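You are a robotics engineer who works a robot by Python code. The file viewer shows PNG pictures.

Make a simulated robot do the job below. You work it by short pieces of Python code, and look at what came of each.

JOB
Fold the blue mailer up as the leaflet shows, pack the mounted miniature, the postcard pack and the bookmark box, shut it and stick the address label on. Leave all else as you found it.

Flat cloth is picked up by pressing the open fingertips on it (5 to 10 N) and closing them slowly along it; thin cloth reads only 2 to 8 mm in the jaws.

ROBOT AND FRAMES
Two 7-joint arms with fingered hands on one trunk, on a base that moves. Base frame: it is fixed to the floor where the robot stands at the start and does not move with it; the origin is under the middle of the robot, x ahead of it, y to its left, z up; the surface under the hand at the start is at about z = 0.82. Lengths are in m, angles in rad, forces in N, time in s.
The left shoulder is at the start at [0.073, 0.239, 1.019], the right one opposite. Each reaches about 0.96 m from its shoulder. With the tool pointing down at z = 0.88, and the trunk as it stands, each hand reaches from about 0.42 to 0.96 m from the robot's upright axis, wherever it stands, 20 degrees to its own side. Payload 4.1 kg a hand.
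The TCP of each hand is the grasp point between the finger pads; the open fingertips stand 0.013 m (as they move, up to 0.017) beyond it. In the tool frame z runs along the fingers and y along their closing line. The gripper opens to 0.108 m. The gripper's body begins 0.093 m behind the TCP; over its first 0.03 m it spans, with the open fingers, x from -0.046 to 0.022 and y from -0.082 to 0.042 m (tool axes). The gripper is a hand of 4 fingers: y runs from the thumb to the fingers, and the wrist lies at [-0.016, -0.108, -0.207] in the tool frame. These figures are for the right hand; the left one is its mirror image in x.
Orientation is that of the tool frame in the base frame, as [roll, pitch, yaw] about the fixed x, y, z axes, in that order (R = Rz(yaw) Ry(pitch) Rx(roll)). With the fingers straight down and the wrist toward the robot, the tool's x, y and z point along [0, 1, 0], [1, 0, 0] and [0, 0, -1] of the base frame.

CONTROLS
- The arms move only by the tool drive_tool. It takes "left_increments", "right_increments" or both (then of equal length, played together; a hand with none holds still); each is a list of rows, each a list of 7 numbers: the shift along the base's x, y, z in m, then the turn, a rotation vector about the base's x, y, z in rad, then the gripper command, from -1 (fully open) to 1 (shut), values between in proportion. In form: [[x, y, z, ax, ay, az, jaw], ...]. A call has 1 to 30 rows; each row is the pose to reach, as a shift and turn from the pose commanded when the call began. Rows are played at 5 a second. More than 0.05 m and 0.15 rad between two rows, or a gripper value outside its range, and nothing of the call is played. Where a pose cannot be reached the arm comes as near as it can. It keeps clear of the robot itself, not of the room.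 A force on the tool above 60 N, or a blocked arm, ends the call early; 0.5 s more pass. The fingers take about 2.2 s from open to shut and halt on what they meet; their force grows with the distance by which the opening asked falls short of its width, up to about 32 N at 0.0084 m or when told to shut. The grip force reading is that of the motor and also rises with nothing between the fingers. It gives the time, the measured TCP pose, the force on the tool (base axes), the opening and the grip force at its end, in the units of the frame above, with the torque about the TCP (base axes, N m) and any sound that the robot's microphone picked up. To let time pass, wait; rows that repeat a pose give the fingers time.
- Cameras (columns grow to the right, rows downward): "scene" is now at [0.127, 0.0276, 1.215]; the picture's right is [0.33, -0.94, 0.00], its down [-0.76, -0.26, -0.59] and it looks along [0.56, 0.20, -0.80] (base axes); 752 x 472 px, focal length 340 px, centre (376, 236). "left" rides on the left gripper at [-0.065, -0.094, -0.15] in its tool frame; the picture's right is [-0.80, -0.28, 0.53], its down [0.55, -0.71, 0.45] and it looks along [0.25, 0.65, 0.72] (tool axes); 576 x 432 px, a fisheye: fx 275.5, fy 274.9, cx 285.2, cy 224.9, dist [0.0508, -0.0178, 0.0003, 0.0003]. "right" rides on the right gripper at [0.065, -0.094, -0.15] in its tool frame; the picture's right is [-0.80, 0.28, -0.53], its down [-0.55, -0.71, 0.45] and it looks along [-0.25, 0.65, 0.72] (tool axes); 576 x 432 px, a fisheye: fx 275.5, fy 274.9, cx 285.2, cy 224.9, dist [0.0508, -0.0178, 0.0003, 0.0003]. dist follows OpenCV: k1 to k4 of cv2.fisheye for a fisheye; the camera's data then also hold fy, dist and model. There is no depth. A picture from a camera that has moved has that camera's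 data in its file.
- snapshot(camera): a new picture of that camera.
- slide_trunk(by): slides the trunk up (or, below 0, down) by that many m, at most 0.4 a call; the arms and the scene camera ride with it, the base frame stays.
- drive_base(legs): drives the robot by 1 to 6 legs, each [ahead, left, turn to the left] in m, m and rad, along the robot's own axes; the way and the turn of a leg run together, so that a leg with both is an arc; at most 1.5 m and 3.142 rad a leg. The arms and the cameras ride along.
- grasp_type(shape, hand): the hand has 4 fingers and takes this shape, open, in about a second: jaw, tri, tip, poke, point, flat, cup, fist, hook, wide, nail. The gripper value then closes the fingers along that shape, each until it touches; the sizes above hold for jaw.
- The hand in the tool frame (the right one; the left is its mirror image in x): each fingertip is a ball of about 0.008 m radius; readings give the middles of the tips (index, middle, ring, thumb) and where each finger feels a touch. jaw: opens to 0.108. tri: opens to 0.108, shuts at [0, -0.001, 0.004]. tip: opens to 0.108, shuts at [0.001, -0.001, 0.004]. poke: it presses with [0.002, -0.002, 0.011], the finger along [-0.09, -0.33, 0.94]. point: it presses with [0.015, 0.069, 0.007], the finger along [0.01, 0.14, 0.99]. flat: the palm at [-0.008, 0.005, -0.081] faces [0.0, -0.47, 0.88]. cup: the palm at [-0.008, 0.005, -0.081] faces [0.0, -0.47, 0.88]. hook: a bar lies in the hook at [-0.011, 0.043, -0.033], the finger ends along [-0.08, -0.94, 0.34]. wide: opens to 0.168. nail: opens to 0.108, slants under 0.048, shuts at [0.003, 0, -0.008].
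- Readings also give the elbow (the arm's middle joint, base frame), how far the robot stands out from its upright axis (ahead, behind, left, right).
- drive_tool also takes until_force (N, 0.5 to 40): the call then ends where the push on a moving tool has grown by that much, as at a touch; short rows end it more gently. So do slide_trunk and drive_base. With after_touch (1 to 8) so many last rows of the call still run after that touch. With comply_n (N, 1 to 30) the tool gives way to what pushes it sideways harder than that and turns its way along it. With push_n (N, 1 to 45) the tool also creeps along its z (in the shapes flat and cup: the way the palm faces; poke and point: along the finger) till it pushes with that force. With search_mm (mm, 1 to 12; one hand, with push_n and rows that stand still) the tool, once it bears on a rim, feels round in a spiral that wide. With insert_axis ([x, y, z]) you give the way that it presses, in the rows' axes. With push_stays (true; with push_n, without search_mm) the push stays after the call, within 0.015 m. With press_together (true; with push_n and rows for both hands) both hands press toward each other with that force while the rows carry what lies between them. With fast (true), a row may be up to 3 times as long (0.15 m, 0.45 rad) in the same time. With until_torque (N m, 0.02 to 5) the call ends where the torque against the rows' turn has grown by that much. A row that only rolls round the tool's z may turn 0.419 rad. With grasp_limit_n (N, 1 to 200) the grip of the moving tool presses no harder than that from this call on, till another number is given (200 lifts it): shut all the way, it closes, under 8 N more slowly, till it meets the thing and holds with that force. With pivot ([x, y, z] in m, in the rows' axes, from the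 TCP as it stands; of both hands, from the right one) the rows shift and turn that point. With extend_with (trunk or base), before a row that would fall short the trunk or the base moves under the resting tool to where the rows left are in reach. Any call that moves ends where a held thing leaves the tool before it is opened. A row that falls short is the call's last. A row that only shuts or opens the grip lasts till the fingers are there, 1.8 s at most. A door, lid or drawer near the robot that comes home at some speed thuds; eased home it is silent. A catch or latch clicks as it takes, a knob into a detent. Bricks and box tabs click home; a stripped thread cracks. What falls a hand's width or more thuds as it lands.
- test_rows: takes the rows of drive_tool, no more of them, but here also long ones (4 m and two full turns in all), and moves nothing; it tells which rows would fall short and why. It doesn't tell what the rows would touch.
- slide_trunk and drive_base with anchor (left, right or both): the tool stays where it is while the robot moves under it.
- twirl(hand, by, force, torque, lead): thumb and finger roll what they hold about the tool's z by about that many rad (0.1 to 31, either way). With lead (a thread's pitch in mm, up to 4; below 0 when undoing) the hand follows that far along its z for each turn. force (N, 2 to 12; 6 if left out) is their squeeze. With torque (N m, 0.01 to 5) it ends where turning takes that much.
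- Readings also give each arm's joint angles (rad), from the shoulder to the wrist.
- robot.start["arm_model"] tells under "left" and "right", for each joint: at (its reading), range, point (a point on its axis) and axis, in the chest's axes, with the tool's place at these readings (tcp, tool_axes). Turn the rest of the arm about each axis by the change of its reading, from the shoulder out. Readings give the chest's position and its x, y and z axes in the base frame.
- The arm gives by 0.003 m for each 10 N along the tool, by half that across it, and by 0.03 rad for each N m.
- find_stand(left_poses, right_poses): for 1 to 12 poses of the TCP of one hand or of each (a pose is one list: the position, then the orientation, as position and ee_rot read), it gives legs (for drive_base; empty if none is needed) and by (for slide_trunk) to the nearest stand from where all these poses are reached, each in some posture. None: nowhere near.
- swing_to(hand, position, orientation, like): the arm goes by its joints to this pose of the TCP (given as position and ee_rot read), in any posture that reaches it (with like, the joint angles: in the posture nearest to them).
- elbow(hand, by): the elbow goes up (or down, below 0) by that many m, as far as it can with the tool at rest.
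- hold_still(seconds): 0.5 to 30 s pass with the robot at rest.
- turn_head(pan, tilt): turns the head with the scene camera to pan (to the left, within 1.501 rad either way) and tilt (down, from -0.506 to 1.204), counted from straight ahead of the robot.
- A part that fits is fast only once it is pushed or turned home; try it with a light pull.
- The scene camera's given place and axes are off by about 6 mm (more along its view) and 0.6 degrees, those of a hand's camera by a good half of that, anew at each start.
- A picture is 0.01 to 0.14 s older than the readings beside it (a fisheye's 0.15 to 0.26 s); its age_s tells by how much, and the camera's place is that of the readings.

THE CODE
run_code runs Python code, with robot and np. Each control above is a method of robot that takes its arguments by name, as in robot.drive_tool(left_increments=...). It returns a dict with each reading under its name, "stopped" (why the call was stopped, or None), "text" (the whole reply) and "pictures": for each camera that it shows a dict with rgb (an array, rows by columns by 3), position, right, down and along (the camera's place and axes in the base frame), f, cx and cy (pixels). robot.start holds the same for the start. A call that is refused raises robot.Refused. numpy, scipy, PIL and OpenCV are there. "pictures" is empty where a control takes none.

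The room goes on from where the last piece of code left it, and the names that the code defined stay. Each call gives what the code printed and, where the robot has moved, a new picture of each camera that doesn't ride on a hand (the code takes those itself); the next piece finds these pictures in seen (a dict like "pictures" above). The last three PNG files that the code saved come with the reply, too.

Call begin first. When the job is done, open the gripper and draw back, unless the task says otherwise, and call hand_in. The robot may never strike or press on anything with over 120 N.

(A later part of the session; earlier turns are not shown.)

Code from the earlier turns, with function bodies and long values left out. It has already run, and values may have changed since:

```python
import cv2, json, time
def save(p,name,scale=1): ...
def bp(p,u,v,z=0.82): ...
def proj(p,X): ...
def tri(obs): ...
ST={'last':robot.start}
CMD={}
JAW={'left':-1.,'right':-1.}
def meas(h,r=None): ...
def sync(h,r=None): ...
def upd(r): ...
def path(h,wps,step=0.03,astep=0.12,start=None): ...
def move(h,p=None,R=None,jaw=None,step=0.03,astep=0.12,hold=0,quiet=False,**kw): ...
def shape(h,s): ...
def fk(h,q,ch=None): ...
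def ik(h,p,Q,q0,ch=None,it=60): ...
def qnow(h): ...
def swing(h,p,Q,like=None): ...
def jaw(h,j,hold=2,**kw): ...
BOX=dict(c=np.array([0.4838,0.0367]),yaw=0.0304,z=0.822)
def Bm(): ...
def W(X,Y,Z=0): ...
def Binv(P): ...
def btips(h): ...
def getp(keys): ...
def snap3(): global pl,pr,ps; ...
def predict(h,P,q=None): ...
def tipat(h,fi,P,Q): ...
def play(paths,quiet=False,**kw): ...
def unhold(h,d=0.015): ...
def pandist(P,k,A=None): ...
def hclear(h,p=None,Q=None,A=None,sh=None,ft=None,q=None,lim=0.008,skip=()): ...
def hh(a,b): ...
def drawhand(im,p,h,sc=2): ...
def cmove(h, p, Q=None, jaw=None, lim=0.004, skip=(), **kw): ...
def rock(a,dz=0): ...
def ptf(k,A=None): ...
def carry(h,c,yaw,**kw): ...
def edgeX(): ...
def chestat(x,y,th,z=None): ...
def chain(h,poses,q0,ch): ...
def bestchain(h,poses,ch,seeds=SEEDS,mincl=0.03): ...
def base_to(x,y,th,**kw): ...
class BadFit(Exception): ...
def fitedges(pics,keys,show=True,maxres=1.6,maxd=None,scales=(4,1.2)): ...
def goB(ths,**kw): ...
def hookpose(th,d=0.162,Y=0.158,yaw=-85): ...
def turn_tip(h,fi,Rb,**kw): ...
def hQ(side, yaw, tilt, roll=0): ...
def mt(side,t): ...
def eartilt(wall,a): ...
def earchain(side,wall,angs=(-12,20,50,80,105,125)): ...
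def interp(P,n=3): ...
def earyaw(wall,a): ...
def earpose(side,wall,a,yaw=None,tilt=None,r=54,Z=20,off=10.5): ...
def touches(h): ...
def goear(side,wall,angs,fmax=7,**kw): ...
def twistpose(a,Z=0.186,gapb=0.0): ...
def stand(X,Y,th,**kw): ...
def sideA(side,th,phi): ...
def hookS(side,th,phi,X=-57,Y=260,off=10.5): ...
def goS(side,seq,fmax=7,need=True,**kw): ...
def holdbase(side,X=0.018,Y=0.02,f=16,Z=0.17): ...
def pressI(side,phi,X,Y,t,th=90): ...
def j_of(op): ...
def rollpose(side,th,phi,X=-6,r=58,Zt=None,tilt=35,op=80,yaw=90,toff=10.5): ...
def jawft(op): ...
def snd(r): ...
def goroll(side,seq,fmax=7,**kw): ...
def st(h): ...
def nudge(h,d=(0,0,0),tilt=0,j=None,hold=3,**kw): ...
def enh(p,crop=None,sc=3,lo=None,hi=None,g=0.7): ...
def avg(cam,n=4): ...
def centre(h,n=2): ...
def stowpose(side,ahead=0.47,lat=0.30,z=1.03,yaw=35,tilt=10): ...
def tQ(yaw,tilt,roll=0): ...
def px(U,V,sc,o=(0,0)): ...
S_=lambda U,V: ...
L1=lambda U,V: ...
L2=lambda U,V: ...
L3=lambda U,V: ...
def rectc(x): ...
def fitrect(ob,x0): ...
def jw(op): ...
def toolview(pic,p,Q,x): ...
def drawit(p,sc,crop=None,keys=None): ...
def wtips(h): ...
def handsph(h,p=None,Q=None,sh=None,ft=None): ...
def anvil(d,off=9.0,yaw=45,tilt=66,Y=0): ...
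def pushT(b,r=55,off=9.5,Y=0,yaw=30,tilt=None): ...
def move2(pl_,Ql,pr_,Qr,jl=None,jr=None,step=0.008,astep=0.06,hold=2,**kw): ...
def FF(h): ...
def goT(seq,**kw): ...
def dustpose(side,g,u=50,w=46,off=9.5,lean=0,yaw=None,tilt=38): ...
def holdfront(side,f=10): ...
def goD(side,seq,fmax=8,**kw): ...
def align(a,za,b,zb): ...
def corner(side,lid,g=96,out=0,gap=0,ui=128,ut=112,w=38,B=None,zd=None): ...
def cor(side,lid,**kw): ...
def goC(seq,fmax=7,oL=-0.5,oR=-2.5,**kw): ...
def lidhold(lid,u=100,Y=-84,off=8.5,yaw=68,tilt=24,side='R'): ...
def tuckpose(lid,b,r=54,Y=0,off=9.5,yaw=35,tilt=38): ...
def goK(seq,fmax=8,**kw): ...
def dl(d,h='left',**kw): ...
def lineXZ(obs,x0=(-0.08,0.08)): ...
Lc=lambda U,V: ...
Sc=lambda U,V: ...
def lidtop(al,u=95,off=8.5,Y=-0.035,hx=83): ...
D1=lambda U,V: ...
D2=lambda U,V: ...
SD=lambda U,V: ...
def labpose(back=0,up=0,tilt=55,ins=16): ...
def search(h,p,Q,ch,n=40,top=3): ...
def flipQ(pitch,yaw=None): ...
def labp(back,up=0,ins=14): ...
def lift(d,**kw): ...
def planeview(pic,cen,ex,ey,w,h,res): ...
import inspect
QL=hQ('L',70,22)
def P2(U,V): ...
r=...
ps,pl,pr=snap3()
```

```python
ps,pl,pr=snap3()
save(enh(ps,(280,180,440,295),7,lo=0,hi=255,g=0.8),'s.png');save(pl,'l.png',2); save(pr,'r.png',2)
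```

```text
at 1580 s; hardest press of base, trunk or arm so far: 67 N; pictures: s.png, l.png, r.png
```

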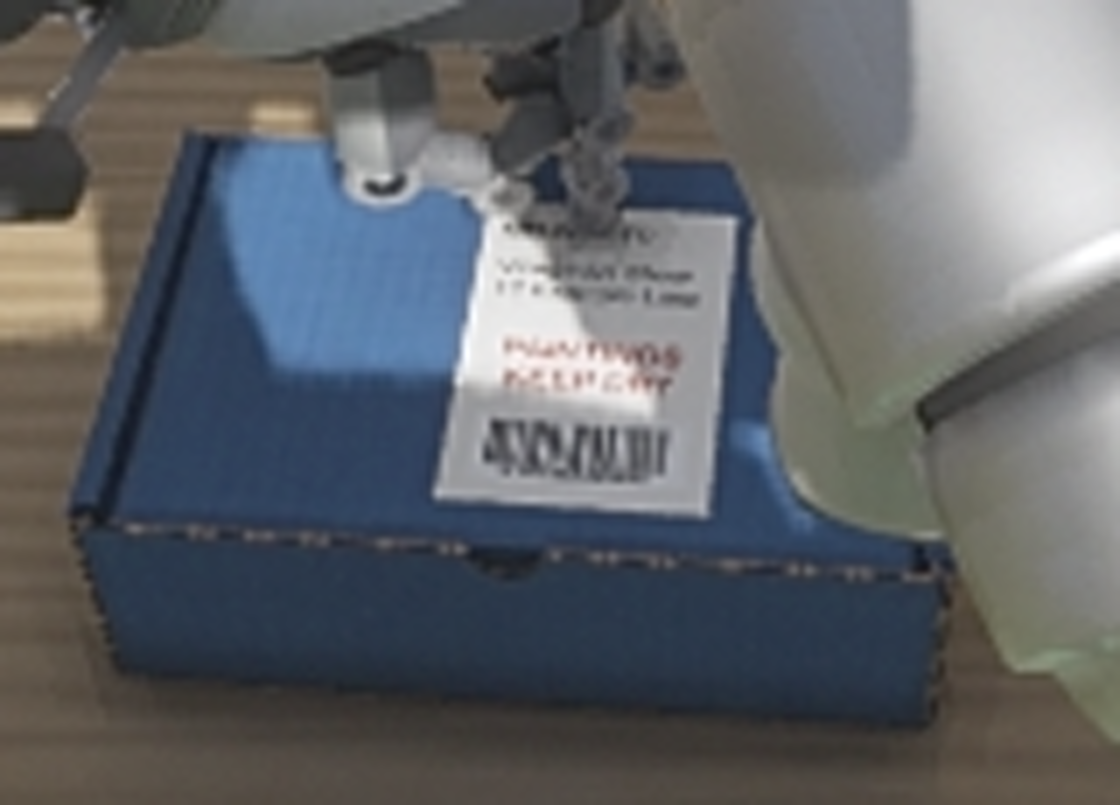

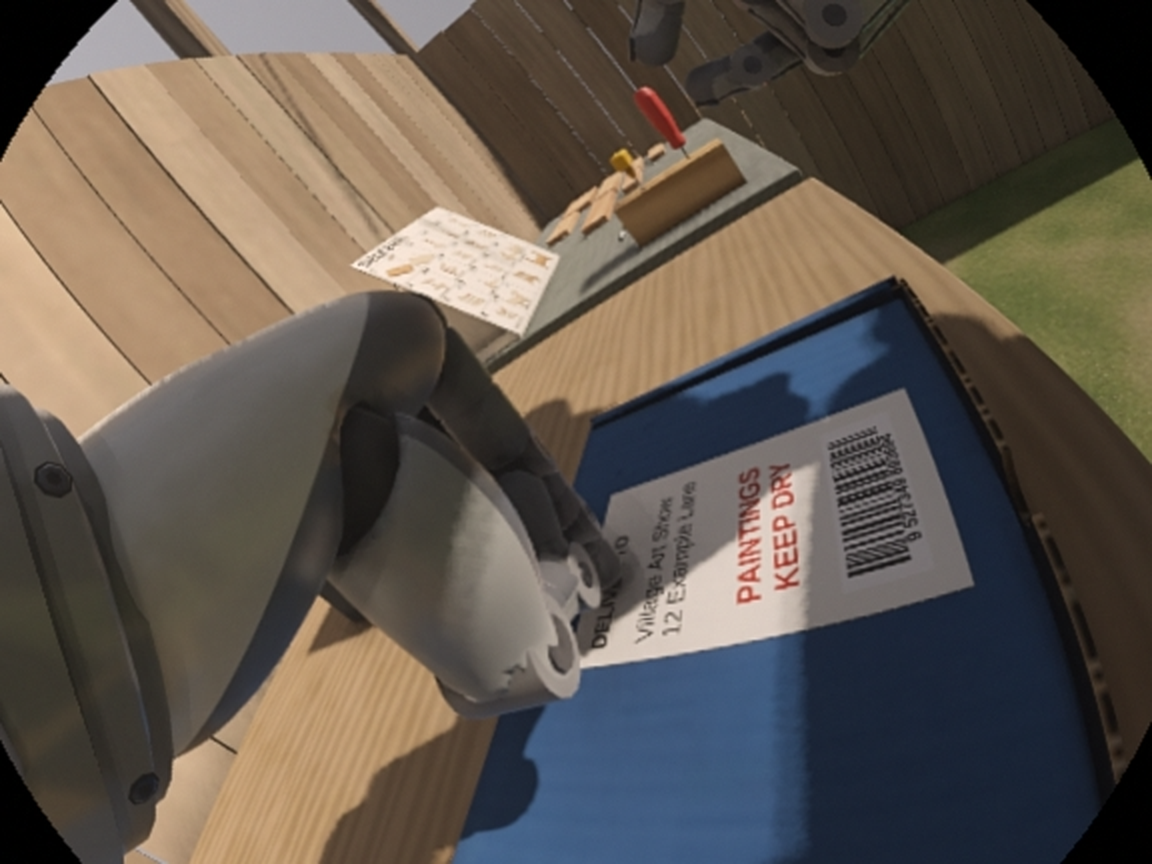

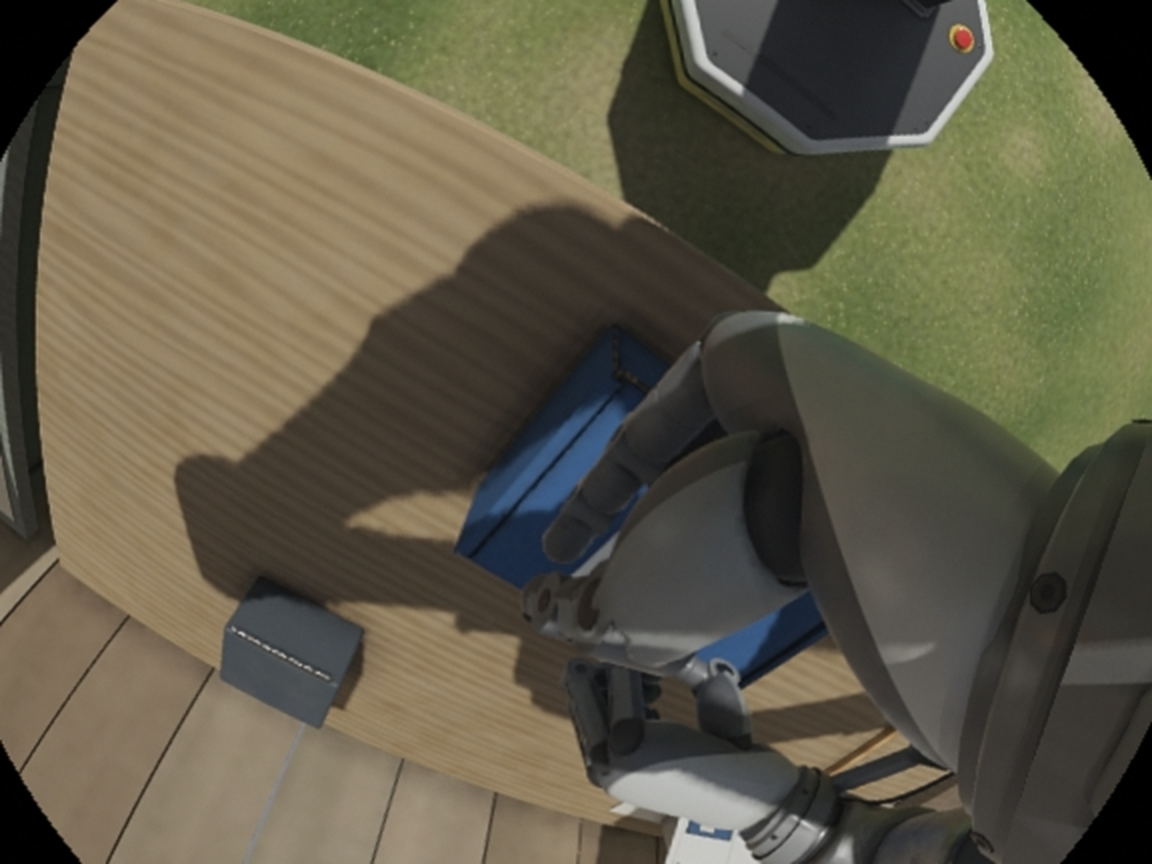

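```python
def S7(U,V): return px(U,V,7,(280,180))
def onlid(p,u,v):
    z=0.076
    for i in range(3):
        X=Binv(bp(p,u,v,BOX['z']+z)); z=0.076+X[0]*0.022
    return np.round(X*1000,1)
for k,o in {'far-right':[(ps,*S7(739,217)),(pl,*P2(611,495))],'near-right':[(ps,*S7(709,516)),(pl,*P2(905,389))],'near-left':[(ps,*S7(434,497)),(pl,*P2(974,585))]}.items():
    X,res=tri(o); print(k,np.round(Binv(X)*1000,1),res,[onlid(*a) for a in o])
for k,uv in {'box FL':(70,513),'box FR':(950,572),'box BL':(185,133),'notch':(507,553)}.items(): print(k,np.round(Binv(bp(ps,*S7(*uv),BOX['z']+0.078))*1000,1))
print(btips('left')[0],ST['last']['left_fingertips'][0],FF('left'))
```

```text
far-right [ 52.1 -56.2  78.5] [array([0. , 0.2]), array([-0.6, -0.2])] [array([ 54.1, -56.2,  77.2]), array([ 52.7, -57.5,  77.2])]
near-right [-62.1 -54.9  75.2] [array([-0.1,  0.2]), array([-0.8, -0.4])] [array([-61. , -55.1,  74.7]), array([-62.5, -55. ,  74.6])]
near-left [-61.6  21.5  76. ] [array([-0.1,  0.1]), array([-0.4, -0.3])] [array([-60.3,  21.6,  74.7]), array([-61.8,  20.8,  74.6])]
box FL [-76.5 119.8  78. ]
box FR [ -77.6 -121.3   78. ]
box BL [ 77.1 121.2  78. ]
notch [-80.6  -1.6  78. ]
[ 44.6 -12.2  85.1] [-0.0025, -0.0047, 0.0014] [-0.8 -2.1  2.5]
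at 1580 s; hardest press of base, trunk or arm so far: 67 N; pictures: none, as the robot has not moved
```

```python
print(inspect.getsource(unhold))
def labcorn(p,show=None):
    # label quadrilateral from the scene picture: subpixel edge fit in a top view of the lid
    xs=np.arange(-0.075,0.0751,0.0005); ys=np.arange(0.05,-0.0901,-0.0005)
    G=np.array([[W(x,y,0.076+x*0.022) for y in ys] for x in xs[::-1]]).reshape(-1,3)
    uv=proj(p,G).reshape(len(xs),len(ys),2).astype(np.float32)
    im=cv2.remap(p['rgb'],uv[...,0],uv[...,1],cv2.INTER_CUBIC)
    return im
sync('left')
r=move('left',CMD['left'][0]+[0,0,0.018],step=0.004,hold=2,quiet=True); print(btips('left')[0],FF('left'))
r=cmove('left',tipat('left',0,W(-0.005,0.06,0.13),QL),QL)
robot.hold_still(seconds=0.5)
pA=avg('scene',4); imA=labcorn(pA)
r=cmove('left',tipat('left',0,W(-0.004,-0.017,0.10),QL),QL)
r=cmove('left',tipat('left',0,W(-0.004,-0.017,0.088),QL),QL,exact=True,skip=('lid',)); print(btips('left')[0],FF('left'))
save(cv2.resize(imA,None,fx=3,fy=3),'a.png')
```

```text
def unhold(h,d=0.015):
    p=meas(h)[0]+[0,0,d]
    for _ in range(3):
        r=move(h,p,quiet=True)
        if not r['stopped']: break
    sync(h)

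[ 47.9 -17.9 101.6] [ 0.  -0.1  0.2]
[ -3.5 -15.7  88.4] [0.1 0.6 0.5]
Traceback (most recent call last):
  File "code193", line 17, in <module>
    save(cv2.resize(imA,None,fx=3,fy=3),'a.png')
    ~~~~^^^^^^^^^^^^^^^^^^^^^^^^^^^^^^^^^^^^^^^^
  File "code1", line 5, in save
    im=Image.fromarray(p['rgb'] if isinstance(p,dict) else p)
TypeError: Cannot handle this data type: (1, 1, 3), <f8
at 1587 s; hardest press of base, trunk or arm so far: 67 N; pictures: scene
```

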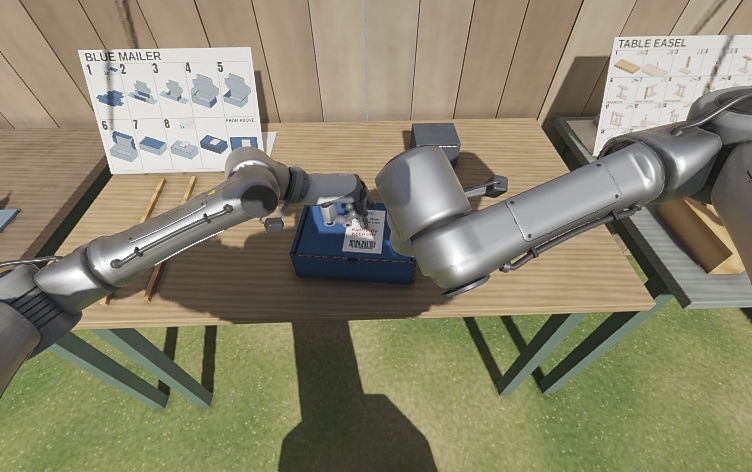

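```python
def u8(im): return np.clip(im,0,255).astype(np.uint8)
def pushrows(h,d,f,n=6,hold_=2):
    p,Q=CMD[h]; rows=[(p+Bm()@np.array(d)/1000*(i+1)/n,Q,JAW[h]) for i in range(n)]; rows+= [rows[-1]]*hold_
    r=play({h:rows},push_n=f,quiet=True,insert_axis=[0,0,-1]); sync(h); return r
r=pushrows('left',[0,0,0],2,n=6); print(r['stopped'],FF('left'),btips('left')[0],touches('left'),snd(r))
r=pushrows('left',[4.5,-3.5,0],2,n=6); print(r['stopped'],FF('left'),btips('left')[0],touches('left'),snd(r))
r=move('left',CMD['left'][0]+[0,0,0.018],step=0.004,hold=2,quiet=True); print(btips('left')[0],FF('left'))
r=cmove('left',tipat('left',0,W(-0.005,0.06,0.13),QL),QL)
robot.hold_still(seconds=0.5)
pB=avg('scene',4); imB=labcorn(pB)
def mark(im):
    im=cv2.resize(u8(im),None,fx=2,fy=2,interpolation=cv2.INTER_CUBIC)
    cv2.rectangle(im,(int((50-18)*4),int((75-57)*4)),(int((50+58)*4),int((75+59)*4)),(255,0,0),1); return im
save(np.hstack([mark(imA),mark(imB)]),'a.png')
```

```text
None [ 0.1 -0.1  0.4] [ -5.  -15.2  80.7] [0] []
None [-0.3  0.4  1.9] [  2.9 -21.9  82.7] [0] []
[  2.4 -20.   98.6] [0.  0.1 0.1]
at 1594 s; hardest press of base, trunk or arm so far: 67 N; pictures: scene, a.png
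```

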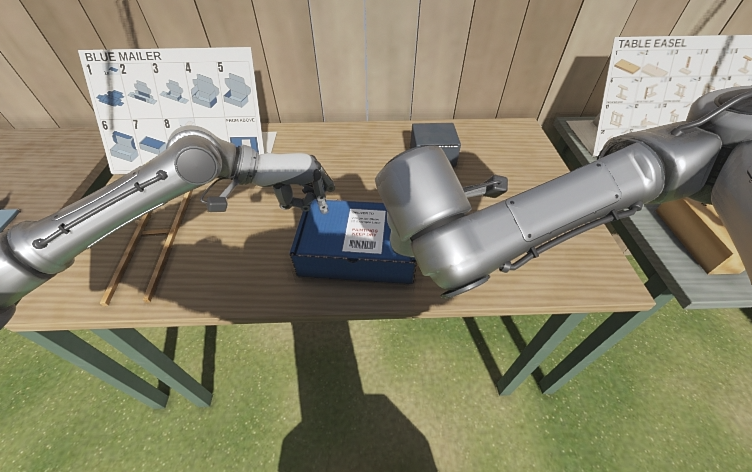

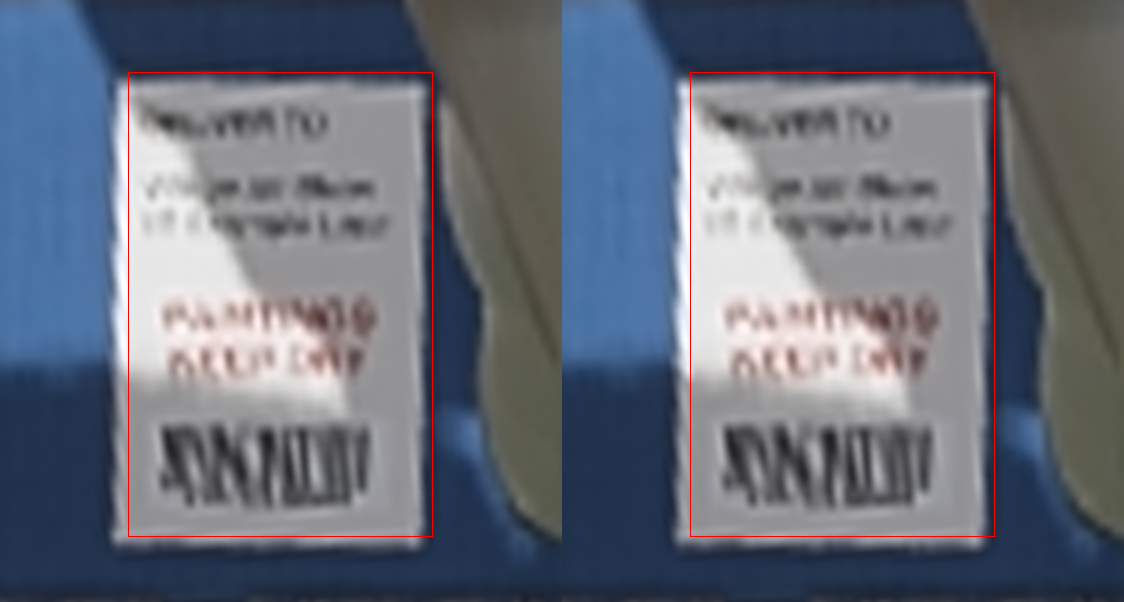

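```python
QL2=hQ('L',70,20)
def pressat(X,Y,fs,Q=QL2,z0=0.088,n=6):
    cmove('left',tipat('left',0,W(X/1000,Y/1000,0.104),Q),Q,skip=('lid',))
    cmove('left',tipat('left',0,W(X/1000,Y/1000,z0),Q),Q,exact=True,skip=('lid','tuck','F'))
    out=[]
    for f in fs:
        r=pushrows('left',[0,0,0],f,n=n); out.append((f,FF('left').tolist(),btips('left')[0].tolist(),r['stopped'],snd(r)))
        if btips('left')[0][2]<70: break
    for o in out: print((X,Y),o)
    p=meas('left')[0].copy(); p[2]=BOX['z']+0.108
    for _ in range(3):
        r=move('left',p,step=0.005,hold=1,quiet=True)
        if not r['stopped']: break
pressat(38,-17,[3,6,8])
pressat(-3,-17,[3,5,7])
ps,pl,pr=snap3(); save(pl,'l.png',2)
```

```text
(38, -17) (3, [-0.1, 0.2, 1.8], [39.6, -17.5, 82.6], None, [])
(38, -17) (6, [-0.3, 1.1, 5.6], [41.5, -18.8, 82.4], None, [])
(38, -17) (8, [1.3, -0.8, 7.5], [40.9, -19.1, 84.7], None, [])
(-3, -17) (3, [-0.1, -0.1, 2.0], [-1.4, -15.9, 81.2], None, [])
(-3, -17) (5, [-0.6, -0.2, 4.8], [-1.1, -16.0, 82.7], None, [])
(-3, -17) (7, [-0.6, -0.9, 6.6], [-2.0, -15.0, 81.8], None, [])
at 1614 s; hardest press of base, trunk or arm so far: 67 N; pictures: scene, l.png
```

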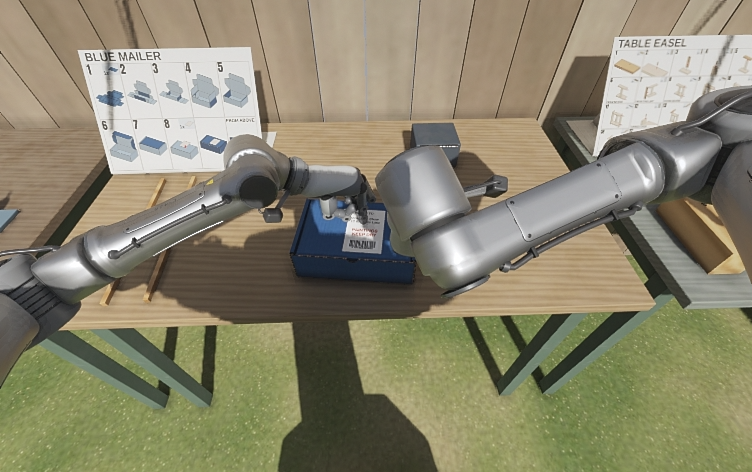

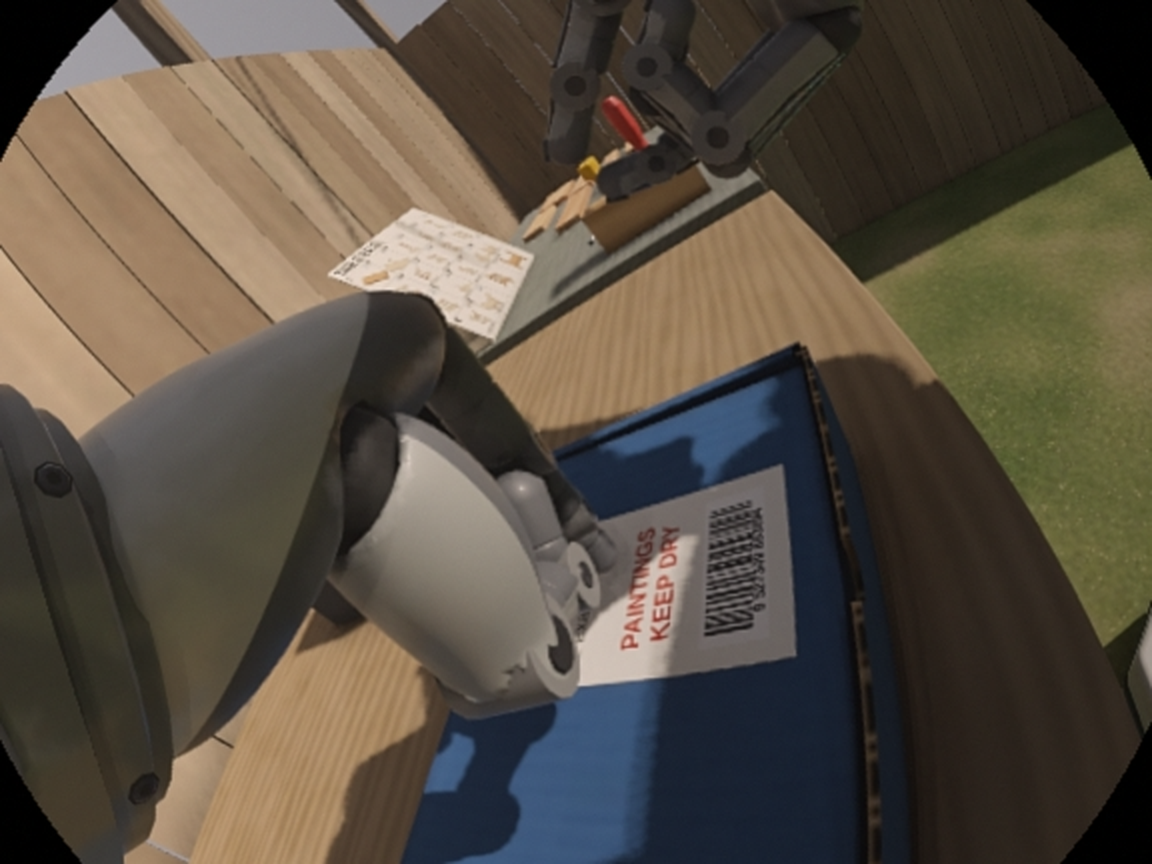

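```python
r=cmove('left',tipat('left',0,W(-0.003,0.0,0.15),QL2),QL2)
r=cmove('left',tipat('left',0,W(-0.01,0.20,0.2),QL2),hQ('L',50,20)); print(btips('left')[0])
for tgt in (W(0.0,-0.15,0.25),W(0.03,-0.2,0.28),W(0.05,-0.25,0.28)):
    P=path('right',[(tgt,CMD['right'][1],None)],0.012,0.08); pr_=predict('right',P); print(np.round(pr_[-1][0],2),max(x[1] for x in pr_))
```

```text
[ -8.7 198.1 197. ]
[ 1.44  0.89 -1.37  2.38  0.97 -1.62 -1.26] 0.0002491140378078022
[ 1.45  1.05 -1.32  2.36  1.04 -1.53 -1.41] 0.00020361434393006386
[ 1.42  1.17 -1.32  2.33  1.04 -1.43 -1.53] 0.00022120073098098086
at 1617 s; hardest press of base, trunk or arm so far: 67 N; pictures: scene
```

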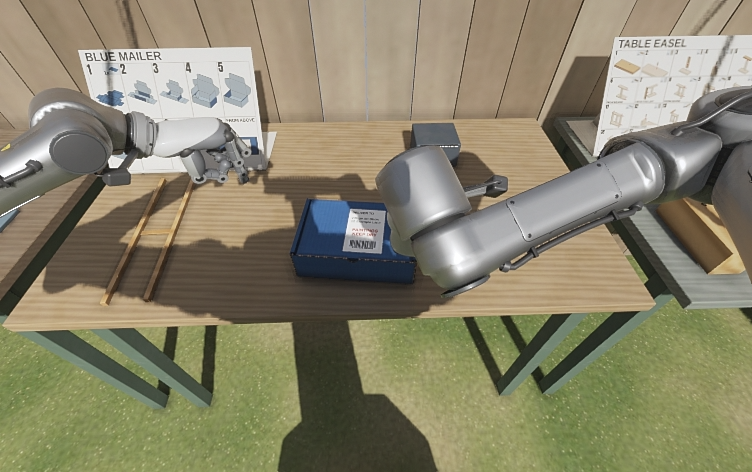

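```python
r=cmove('right',W(0.0,-0.15,0.25)); r=cmove('right',W(0.03,-0.2,0.28)); print(r['stopped'],qnow('right'))
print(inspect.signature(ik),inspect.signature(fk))
pT,QT=W(0.0,-0.27,0.26),hQ('R',40,10)
like=np.array([0.5,1.1,-0.4,2.1,1.2,-1.08,0.15])
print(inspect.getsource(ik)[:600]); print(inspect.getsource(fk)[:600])
```

```text
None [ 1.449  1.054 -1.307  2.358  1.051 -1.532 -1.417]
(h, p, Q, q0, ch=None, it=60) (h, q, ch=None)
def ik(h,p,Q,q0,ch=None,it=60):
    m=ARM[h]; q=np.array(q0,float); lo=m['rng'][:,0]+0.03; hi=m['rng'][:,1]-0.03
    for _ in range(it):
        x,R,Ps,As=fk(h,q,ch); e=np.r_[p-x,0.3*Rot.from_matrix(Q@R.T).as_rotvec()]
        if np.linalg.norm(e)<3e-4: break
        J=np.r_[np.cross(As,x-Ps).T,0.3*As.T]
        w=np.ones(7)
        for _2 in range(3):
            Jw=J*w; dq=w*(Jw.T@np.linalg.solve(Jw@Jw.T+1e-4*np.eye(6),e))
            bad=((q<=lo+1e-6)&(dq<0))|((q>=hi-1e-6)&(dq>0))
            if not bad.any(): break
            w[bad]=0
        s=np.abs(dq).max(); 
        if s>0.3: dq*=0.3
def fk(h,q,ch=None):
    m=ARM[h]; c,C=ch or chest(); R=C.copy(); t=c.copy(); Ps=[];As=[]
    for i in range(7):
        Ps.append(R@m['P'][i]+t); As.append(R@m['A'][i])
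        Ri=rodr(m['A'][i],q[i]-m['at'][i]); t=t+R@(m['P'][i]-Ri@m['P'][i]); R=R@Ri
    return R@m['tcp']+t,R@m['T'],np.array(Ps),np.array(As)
at 1619 s; hardest press of base, trunk or arm so far: 67 N; pictures: scene
```

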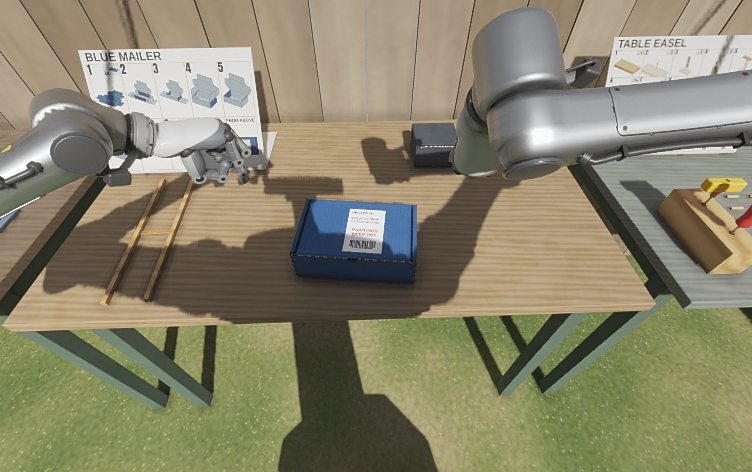

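```python
out=ik('right',pT,QT,like); qT=out[0] if isinstance(out,tuple) else out; print(out)
q0=np.array(qnow('right')); ok=True
for s in np.linspace(0,1,11):
    q=q0+(qT-q0)*s; x,R,_,_=fk('right',q); c=hclear('right',x,R,q=q,lim=0.06); d=hh(handsph('right',x,R),handsph('left'))
    print(round(s,1),np.round(Binv(x)*1000),c,d)
    if c or d[0]<60: ok=False
if ok: r=swing('right',pT,QT,like=qT)
```

```text
(array([ 0.6692,  1.1114, -0.3832,  2.2959,  1.1313, -1.2581,  0.4926]), np.float64(3.311546468483924e-06))
0.0 [  29. -201.  285.] {} (343, 'palm', 'idx1')
0.1 [  27. -206.  278.] {} (334, 'palm', 'idx1')
0.2 [  24. -211.  271.] {} (328, 'palm', 'idx1')
0.3 [  20. -217.  265.] {} (327, 'palm', 'idx1')
0.4 [  16. -223.  259.] {} (332, 'palm', 'idx1')
0.5 [  11. -230.  255.] {} (342, 'palm', 'idx1')
0.6 [   7. -236.  252.] {} (355, 'mid1', 'idx1')
0.7 [   4. -243.  251.] {} (370, 'mid1', 'idx1')
0.8 [   2. -251.  252.] {} (387, 'idx1', 'idx1')
0.9 [   0. -259.  255.] {} (409, 'idx1', 'idx1')
1.0 [  -0. -270.  260.] {} (429, 'idx1', 'mid1')
R box [   0.2 -270.4  260.3] F [-0.4, -1.0, 0.4] T [-0.01, 0.0, 0.02] gap 0.0084 gf 0.1 err [0. 0. 0.]
[ 0.663  1.131 -0.391  2.3    1.136 -1.234  0.496]
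at 1622 s; hardest press of base, trunk or arm so far: 67 N; pictures: scene
```

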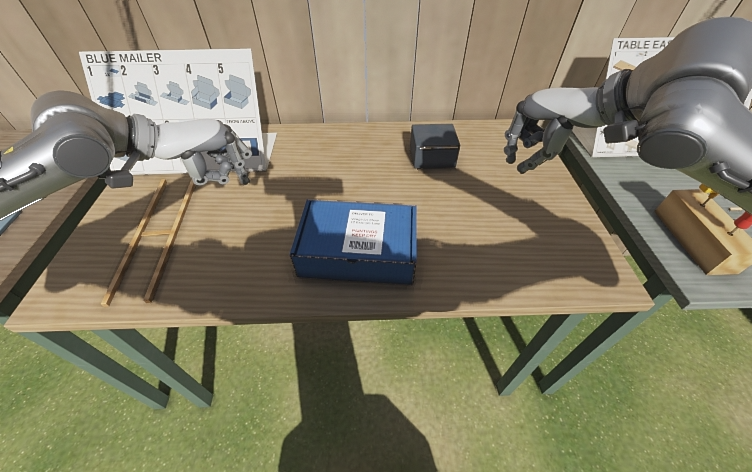

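```python
cmove('left',tipat('left',0,W(0.04,0.02,0.15),QL2),QL2)
pressat(42,9,[4,7]); pressat(42,-44,[4,7]); pressat(-3,-44,[4,7]); pressat(-3,9,[4,7])
pressat(-47,-17,[3,5,6],z0=0.086)
ps,pl,pr=snap3(); save(pl,'l.png',2)
```

```text
(42, 9) (4, [-0.9, -0.2, 2.9], [42.0, 8.2, 81.7], None, [])
(42, 9) (7, [-1.0, 1.1, 6.6], [42.6, 7.3, 83.9], None, [])
(42, -44) (4, [0.1, -0.4, 3.6], [43.8, -44.9, 82.0], None, [])
(42, -44) (7, [-1.4, 1.8, 6.8], [46.6, -45.4, 82.4], None, [])
(-3, -44) (4, [0.2, 0.0, 2.2], [-2.9, -45.6, 82.2], None, [])
(-3, -44) (7, [-0.8, 2.0, 6.8], [-2.8, -45.8, 82.1], None, [])
(-3, 9) (4, [-0.8, 0.7, 2.9], [-2.4, 8.6, 83.4], None, [])
(-3, 9) (7, [0.6, -0.4, 6.6], [-5.8, 13.7, 82.2], None, [])
(-47, -17) (3, [-0.3, 0.4, 1.5], [-45.9, -16.4, 81.9], None, [])
(-47, -17) (5, [-0.2, 0.5, 4.7], [-45.8, -16.7, 81.8], None, [])
(-47, -17) (6, [-0.4, 0.3, 6.2], [-45.6, -16.8, 81.1], None, [])
at 1668 s; hardest press of base, trunk or arm so far: 67 N; pictures: scene, l.png
```

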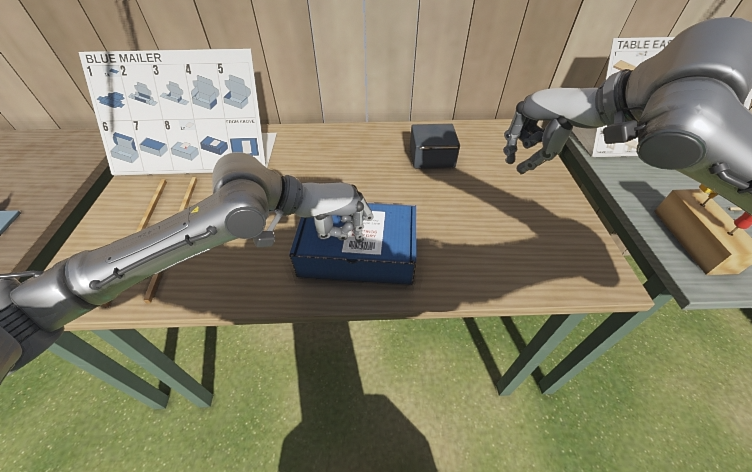

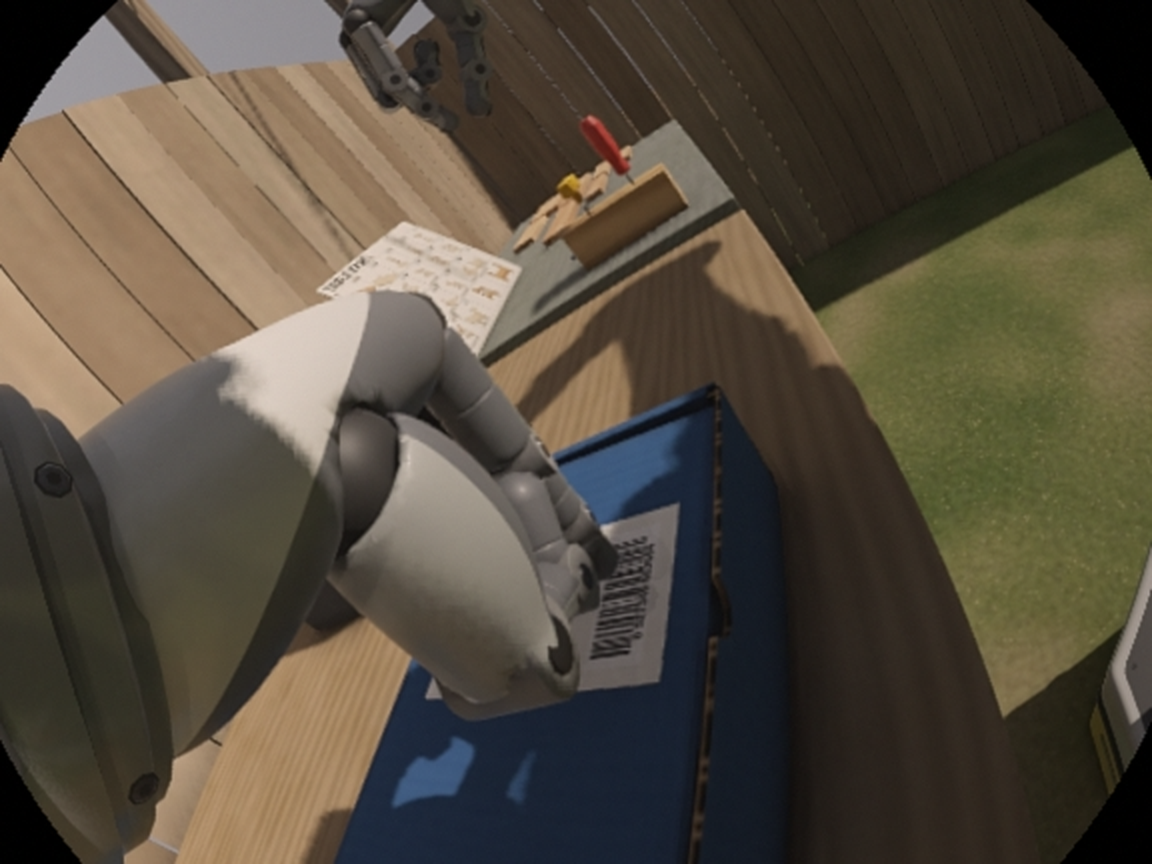

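```python
pressat(-49,9,[4,7],z0=0.086); pressat(-49,-44,[4,7],z0=0.086)
pressat(-3,-17,[5,9,12,12],z0=0.086)
r=cmove('left',tipat('left',0,W(-0.005,0.09,0.15),QL2),QL2)
robot.hold_still(seconds=0.5)
pC=avg('scene',4); imC=labcorn(pC)
save(np.hstack([mark(imB),mark(imC)]),'a.png')
ps,pl,pr=snap3(); save(pl,'l.png',2)
```

```text
(-49, 9) (4, [-0.2, 0.6, 2.7], [-49.4, 7.9, 78.9], None, [])
(-49, 9) (7, [-0.4, 1.5, 6.3], [-47.8, 4.7, 80.0], None, [])
(-49, -44) (4, [-0.0, 0.3, 2.4], [-50.1, -41.7, 79.3], None, [])
(-49, -44) (7, [-0.5, 0.4, 6.7], [-49.2, -42.3, 79.2], None, [])
(-3, -17) (5, [0.3, -0.0, 3.6], [-4.4, -17.3, 81.1], None, [])
(-3, -17) (9, [0.1, 0.5, 8.2], [-4.7, -17.2, 80.8], None, [])
(-3, -17) (12, [-0.5, 1.1, 11.9], [-4.1, -17.6, 81.9], None, [])
(-3, -17) (12, [-0.5, 0.8, 12.0], [-4.1, -17.7, 82.0], None, [])
at 1699 s; hardest press of base, trunk or arm so far: 67 N; pictures: scene, a.png, l.png
```

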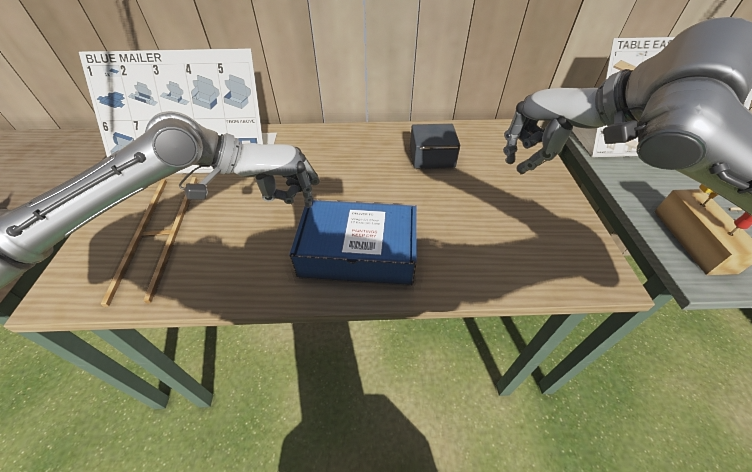

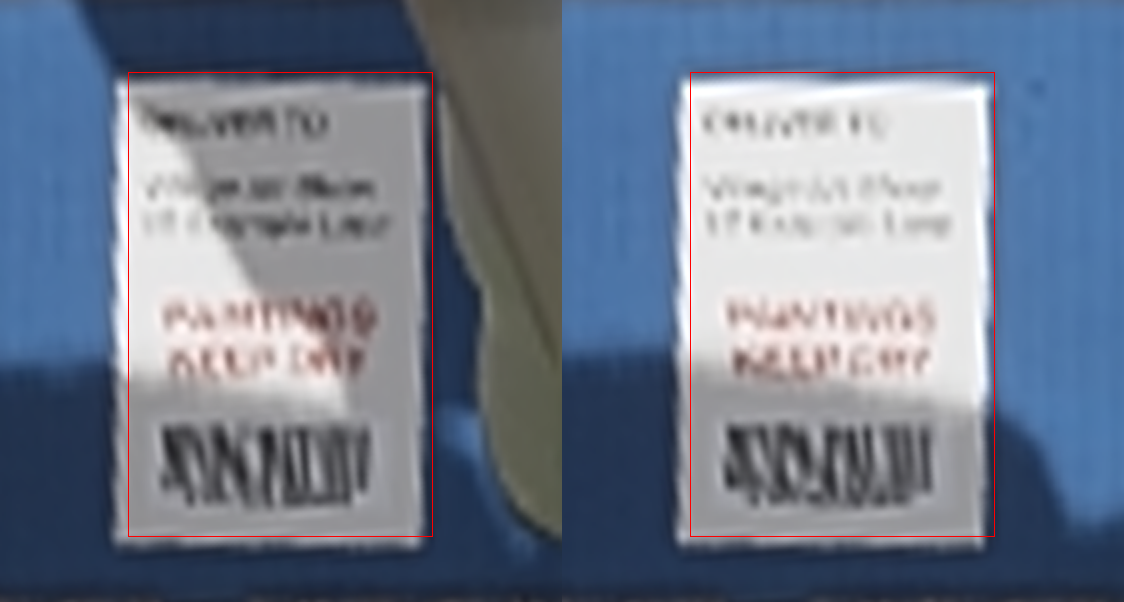

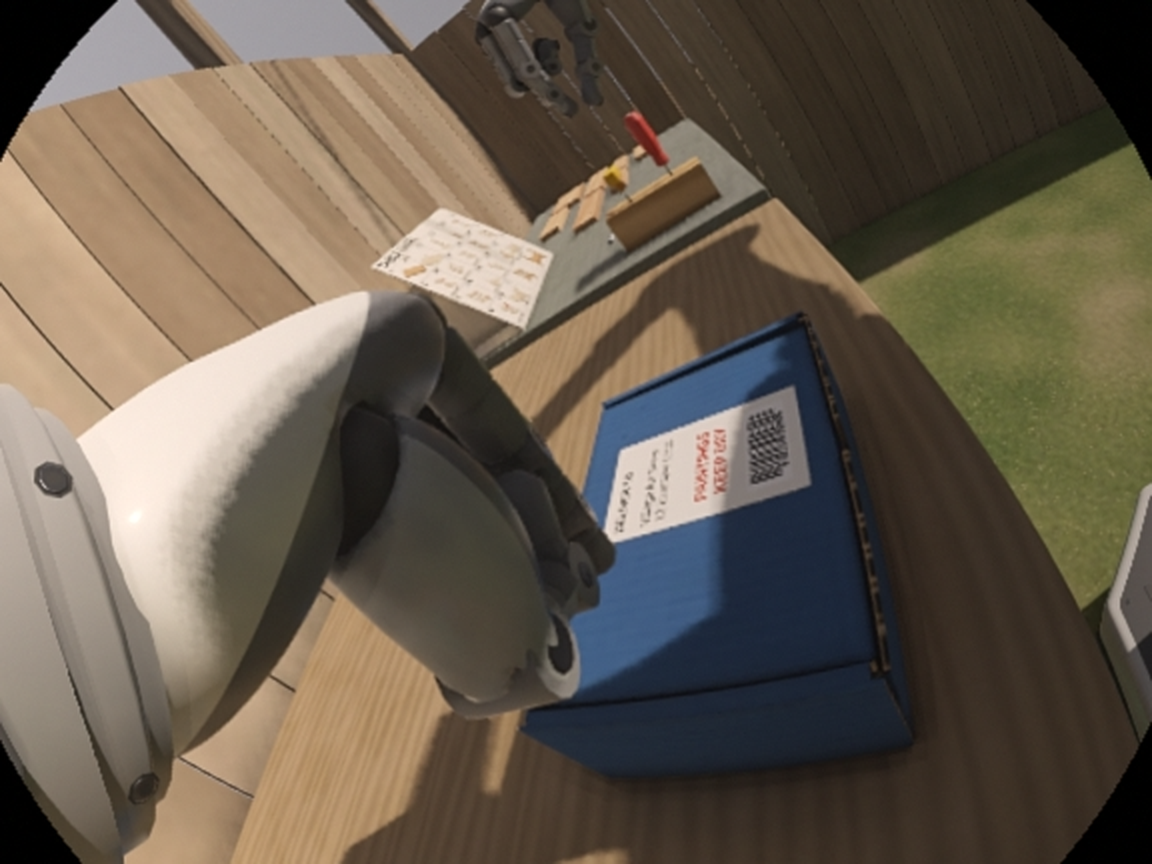

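```python
r=cmove('left',tipat('left',0,W(-0.02,0.2,0.19),QL2),hQ('L',55,22))
shape('right','point'); sync('right')
print(ST['last']['right_fingertips'])
for yaw,tilt in ((60,25),(60,35),(50,30)):
    Q=hQ('R',yaw,tilt); p=tipat('right',0,W(-0.003,-0.017,0.084),Q)
    P=path('right',[(p+[0,0,0.05],Q,None),(p,Q,None)],0.012,0.08); pr_=predict('right',P)
    S,rr,nm=handsph('right',p,Q); Z=Binv(S)[:,2]-rr; o=np.argsort(Z)[:4]
    print(yaw,tilt,np.round(pr_[-1][0],2),max(x[1] for x in pr_),[(nm[i],round(Z[i]*1000)) for i in o],hclear('right',p,Q,q=pr_[-1][0],lim=0.015))
```

```text
[[0.0152, 0.0684, -0.0015], [-0.0112, -0.0087, -0.0593], [-0.0287, -0.0118, -0.0622], [0.0115, 0.0353, -0.0271]]
60 25 [ 0.45  0.65 -0.76  2.07  0.68 -0.75  0.14] 0.0002869624221006858 [('th2', 70), ('th3', 70), ('th2', 74), ('idx3', 76)] {'F': (14, 'th1'), 'lid': (-10, 'th2'), 'tuck': (8, 'th1'), 'eFR': (5, 'th1'), 'dR': (-1, 'th1'), 'SR': (4, 'th1'), 'TR': (1, 'th1'), 'IR': (1, 'th1')}
60 35 [ 0.36  0.63 -0.74  2.02  0.69 -0.52  0.02] 0.00029308902344756573 [('th2', 58), ('th3', 58), ('th2', 59), ('th1', 60)] {'F': (6, 'th1'), 'lid': (-9, 'th3'), 'tuck': (4, 'th1'), 'eFR': (-8, 'th1'), 'eBR': (14, 'ring2'), 'dR': (-13, 'th1'), 'SR': (-8, 'th1'), 'TR': (-11, 'th1'), 'IR': (-12, 'th1')}
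50 30 [ 0.32  0.55 -0.76  2.09  0.31 -0.72  0.34] 0.00029337098634449685 [('th2', 64), ('th3', 64), ('th2', 66), ('th2', 69)] {'F': (-4, 'th1'), 'lid': (-12, 'th2'), 'tuck': (-11, 'th1'), 'eFR': (4, 'th1'), 'dR': (-5, 'th1'), 'SR': (5, 'th1'), 'TR': (-1, 'th1'), 'IR': (-1, 'th1')}
at 1702 s; hardest press of base, trunk or arm so far: 67 N; pictures: scene
```

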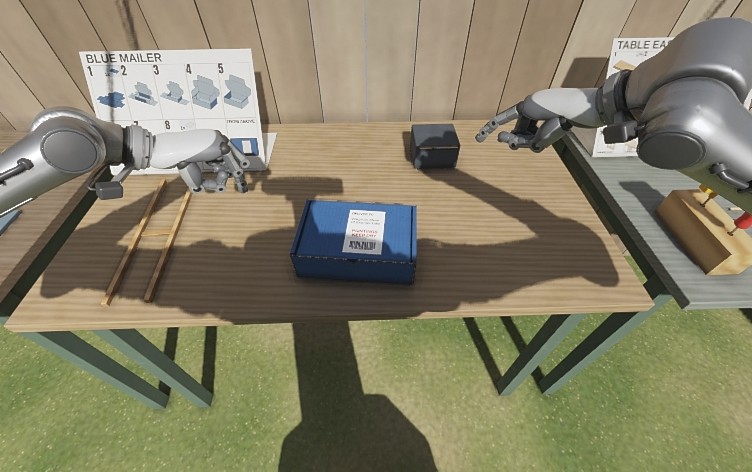

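```python
shape('right','jaw'); sync('right')
Q=hQ('R',35,0)
r=cmove('right',W(-0.003,-0.05,0.17),Q,jaw=j_of(40)); jaw('right',j_of(40),hold=3,grasp_limit_n=200)
p=W(-0.008,-0.012,0.095); r=cmove('right',p,Q,exact=True,skip=('lid',)); print(btips('right'),FF('right'))
ps,pl,pr=snap3(); save(pr,'r.png',2); save(pl,'l.png',2)
```

```text
[[  8.2  11.7  89.7]
 [ 18.1  -3.4  89.1]
 [ 28.  -16.6  93.5]
 [-32.1 -27.2  90.2]] [-0.3 -0.2 -0.3]
at 1709 s; hardest press of base, trunk or arm so far: 67 N; pictures: scene, r.png, l.png
```

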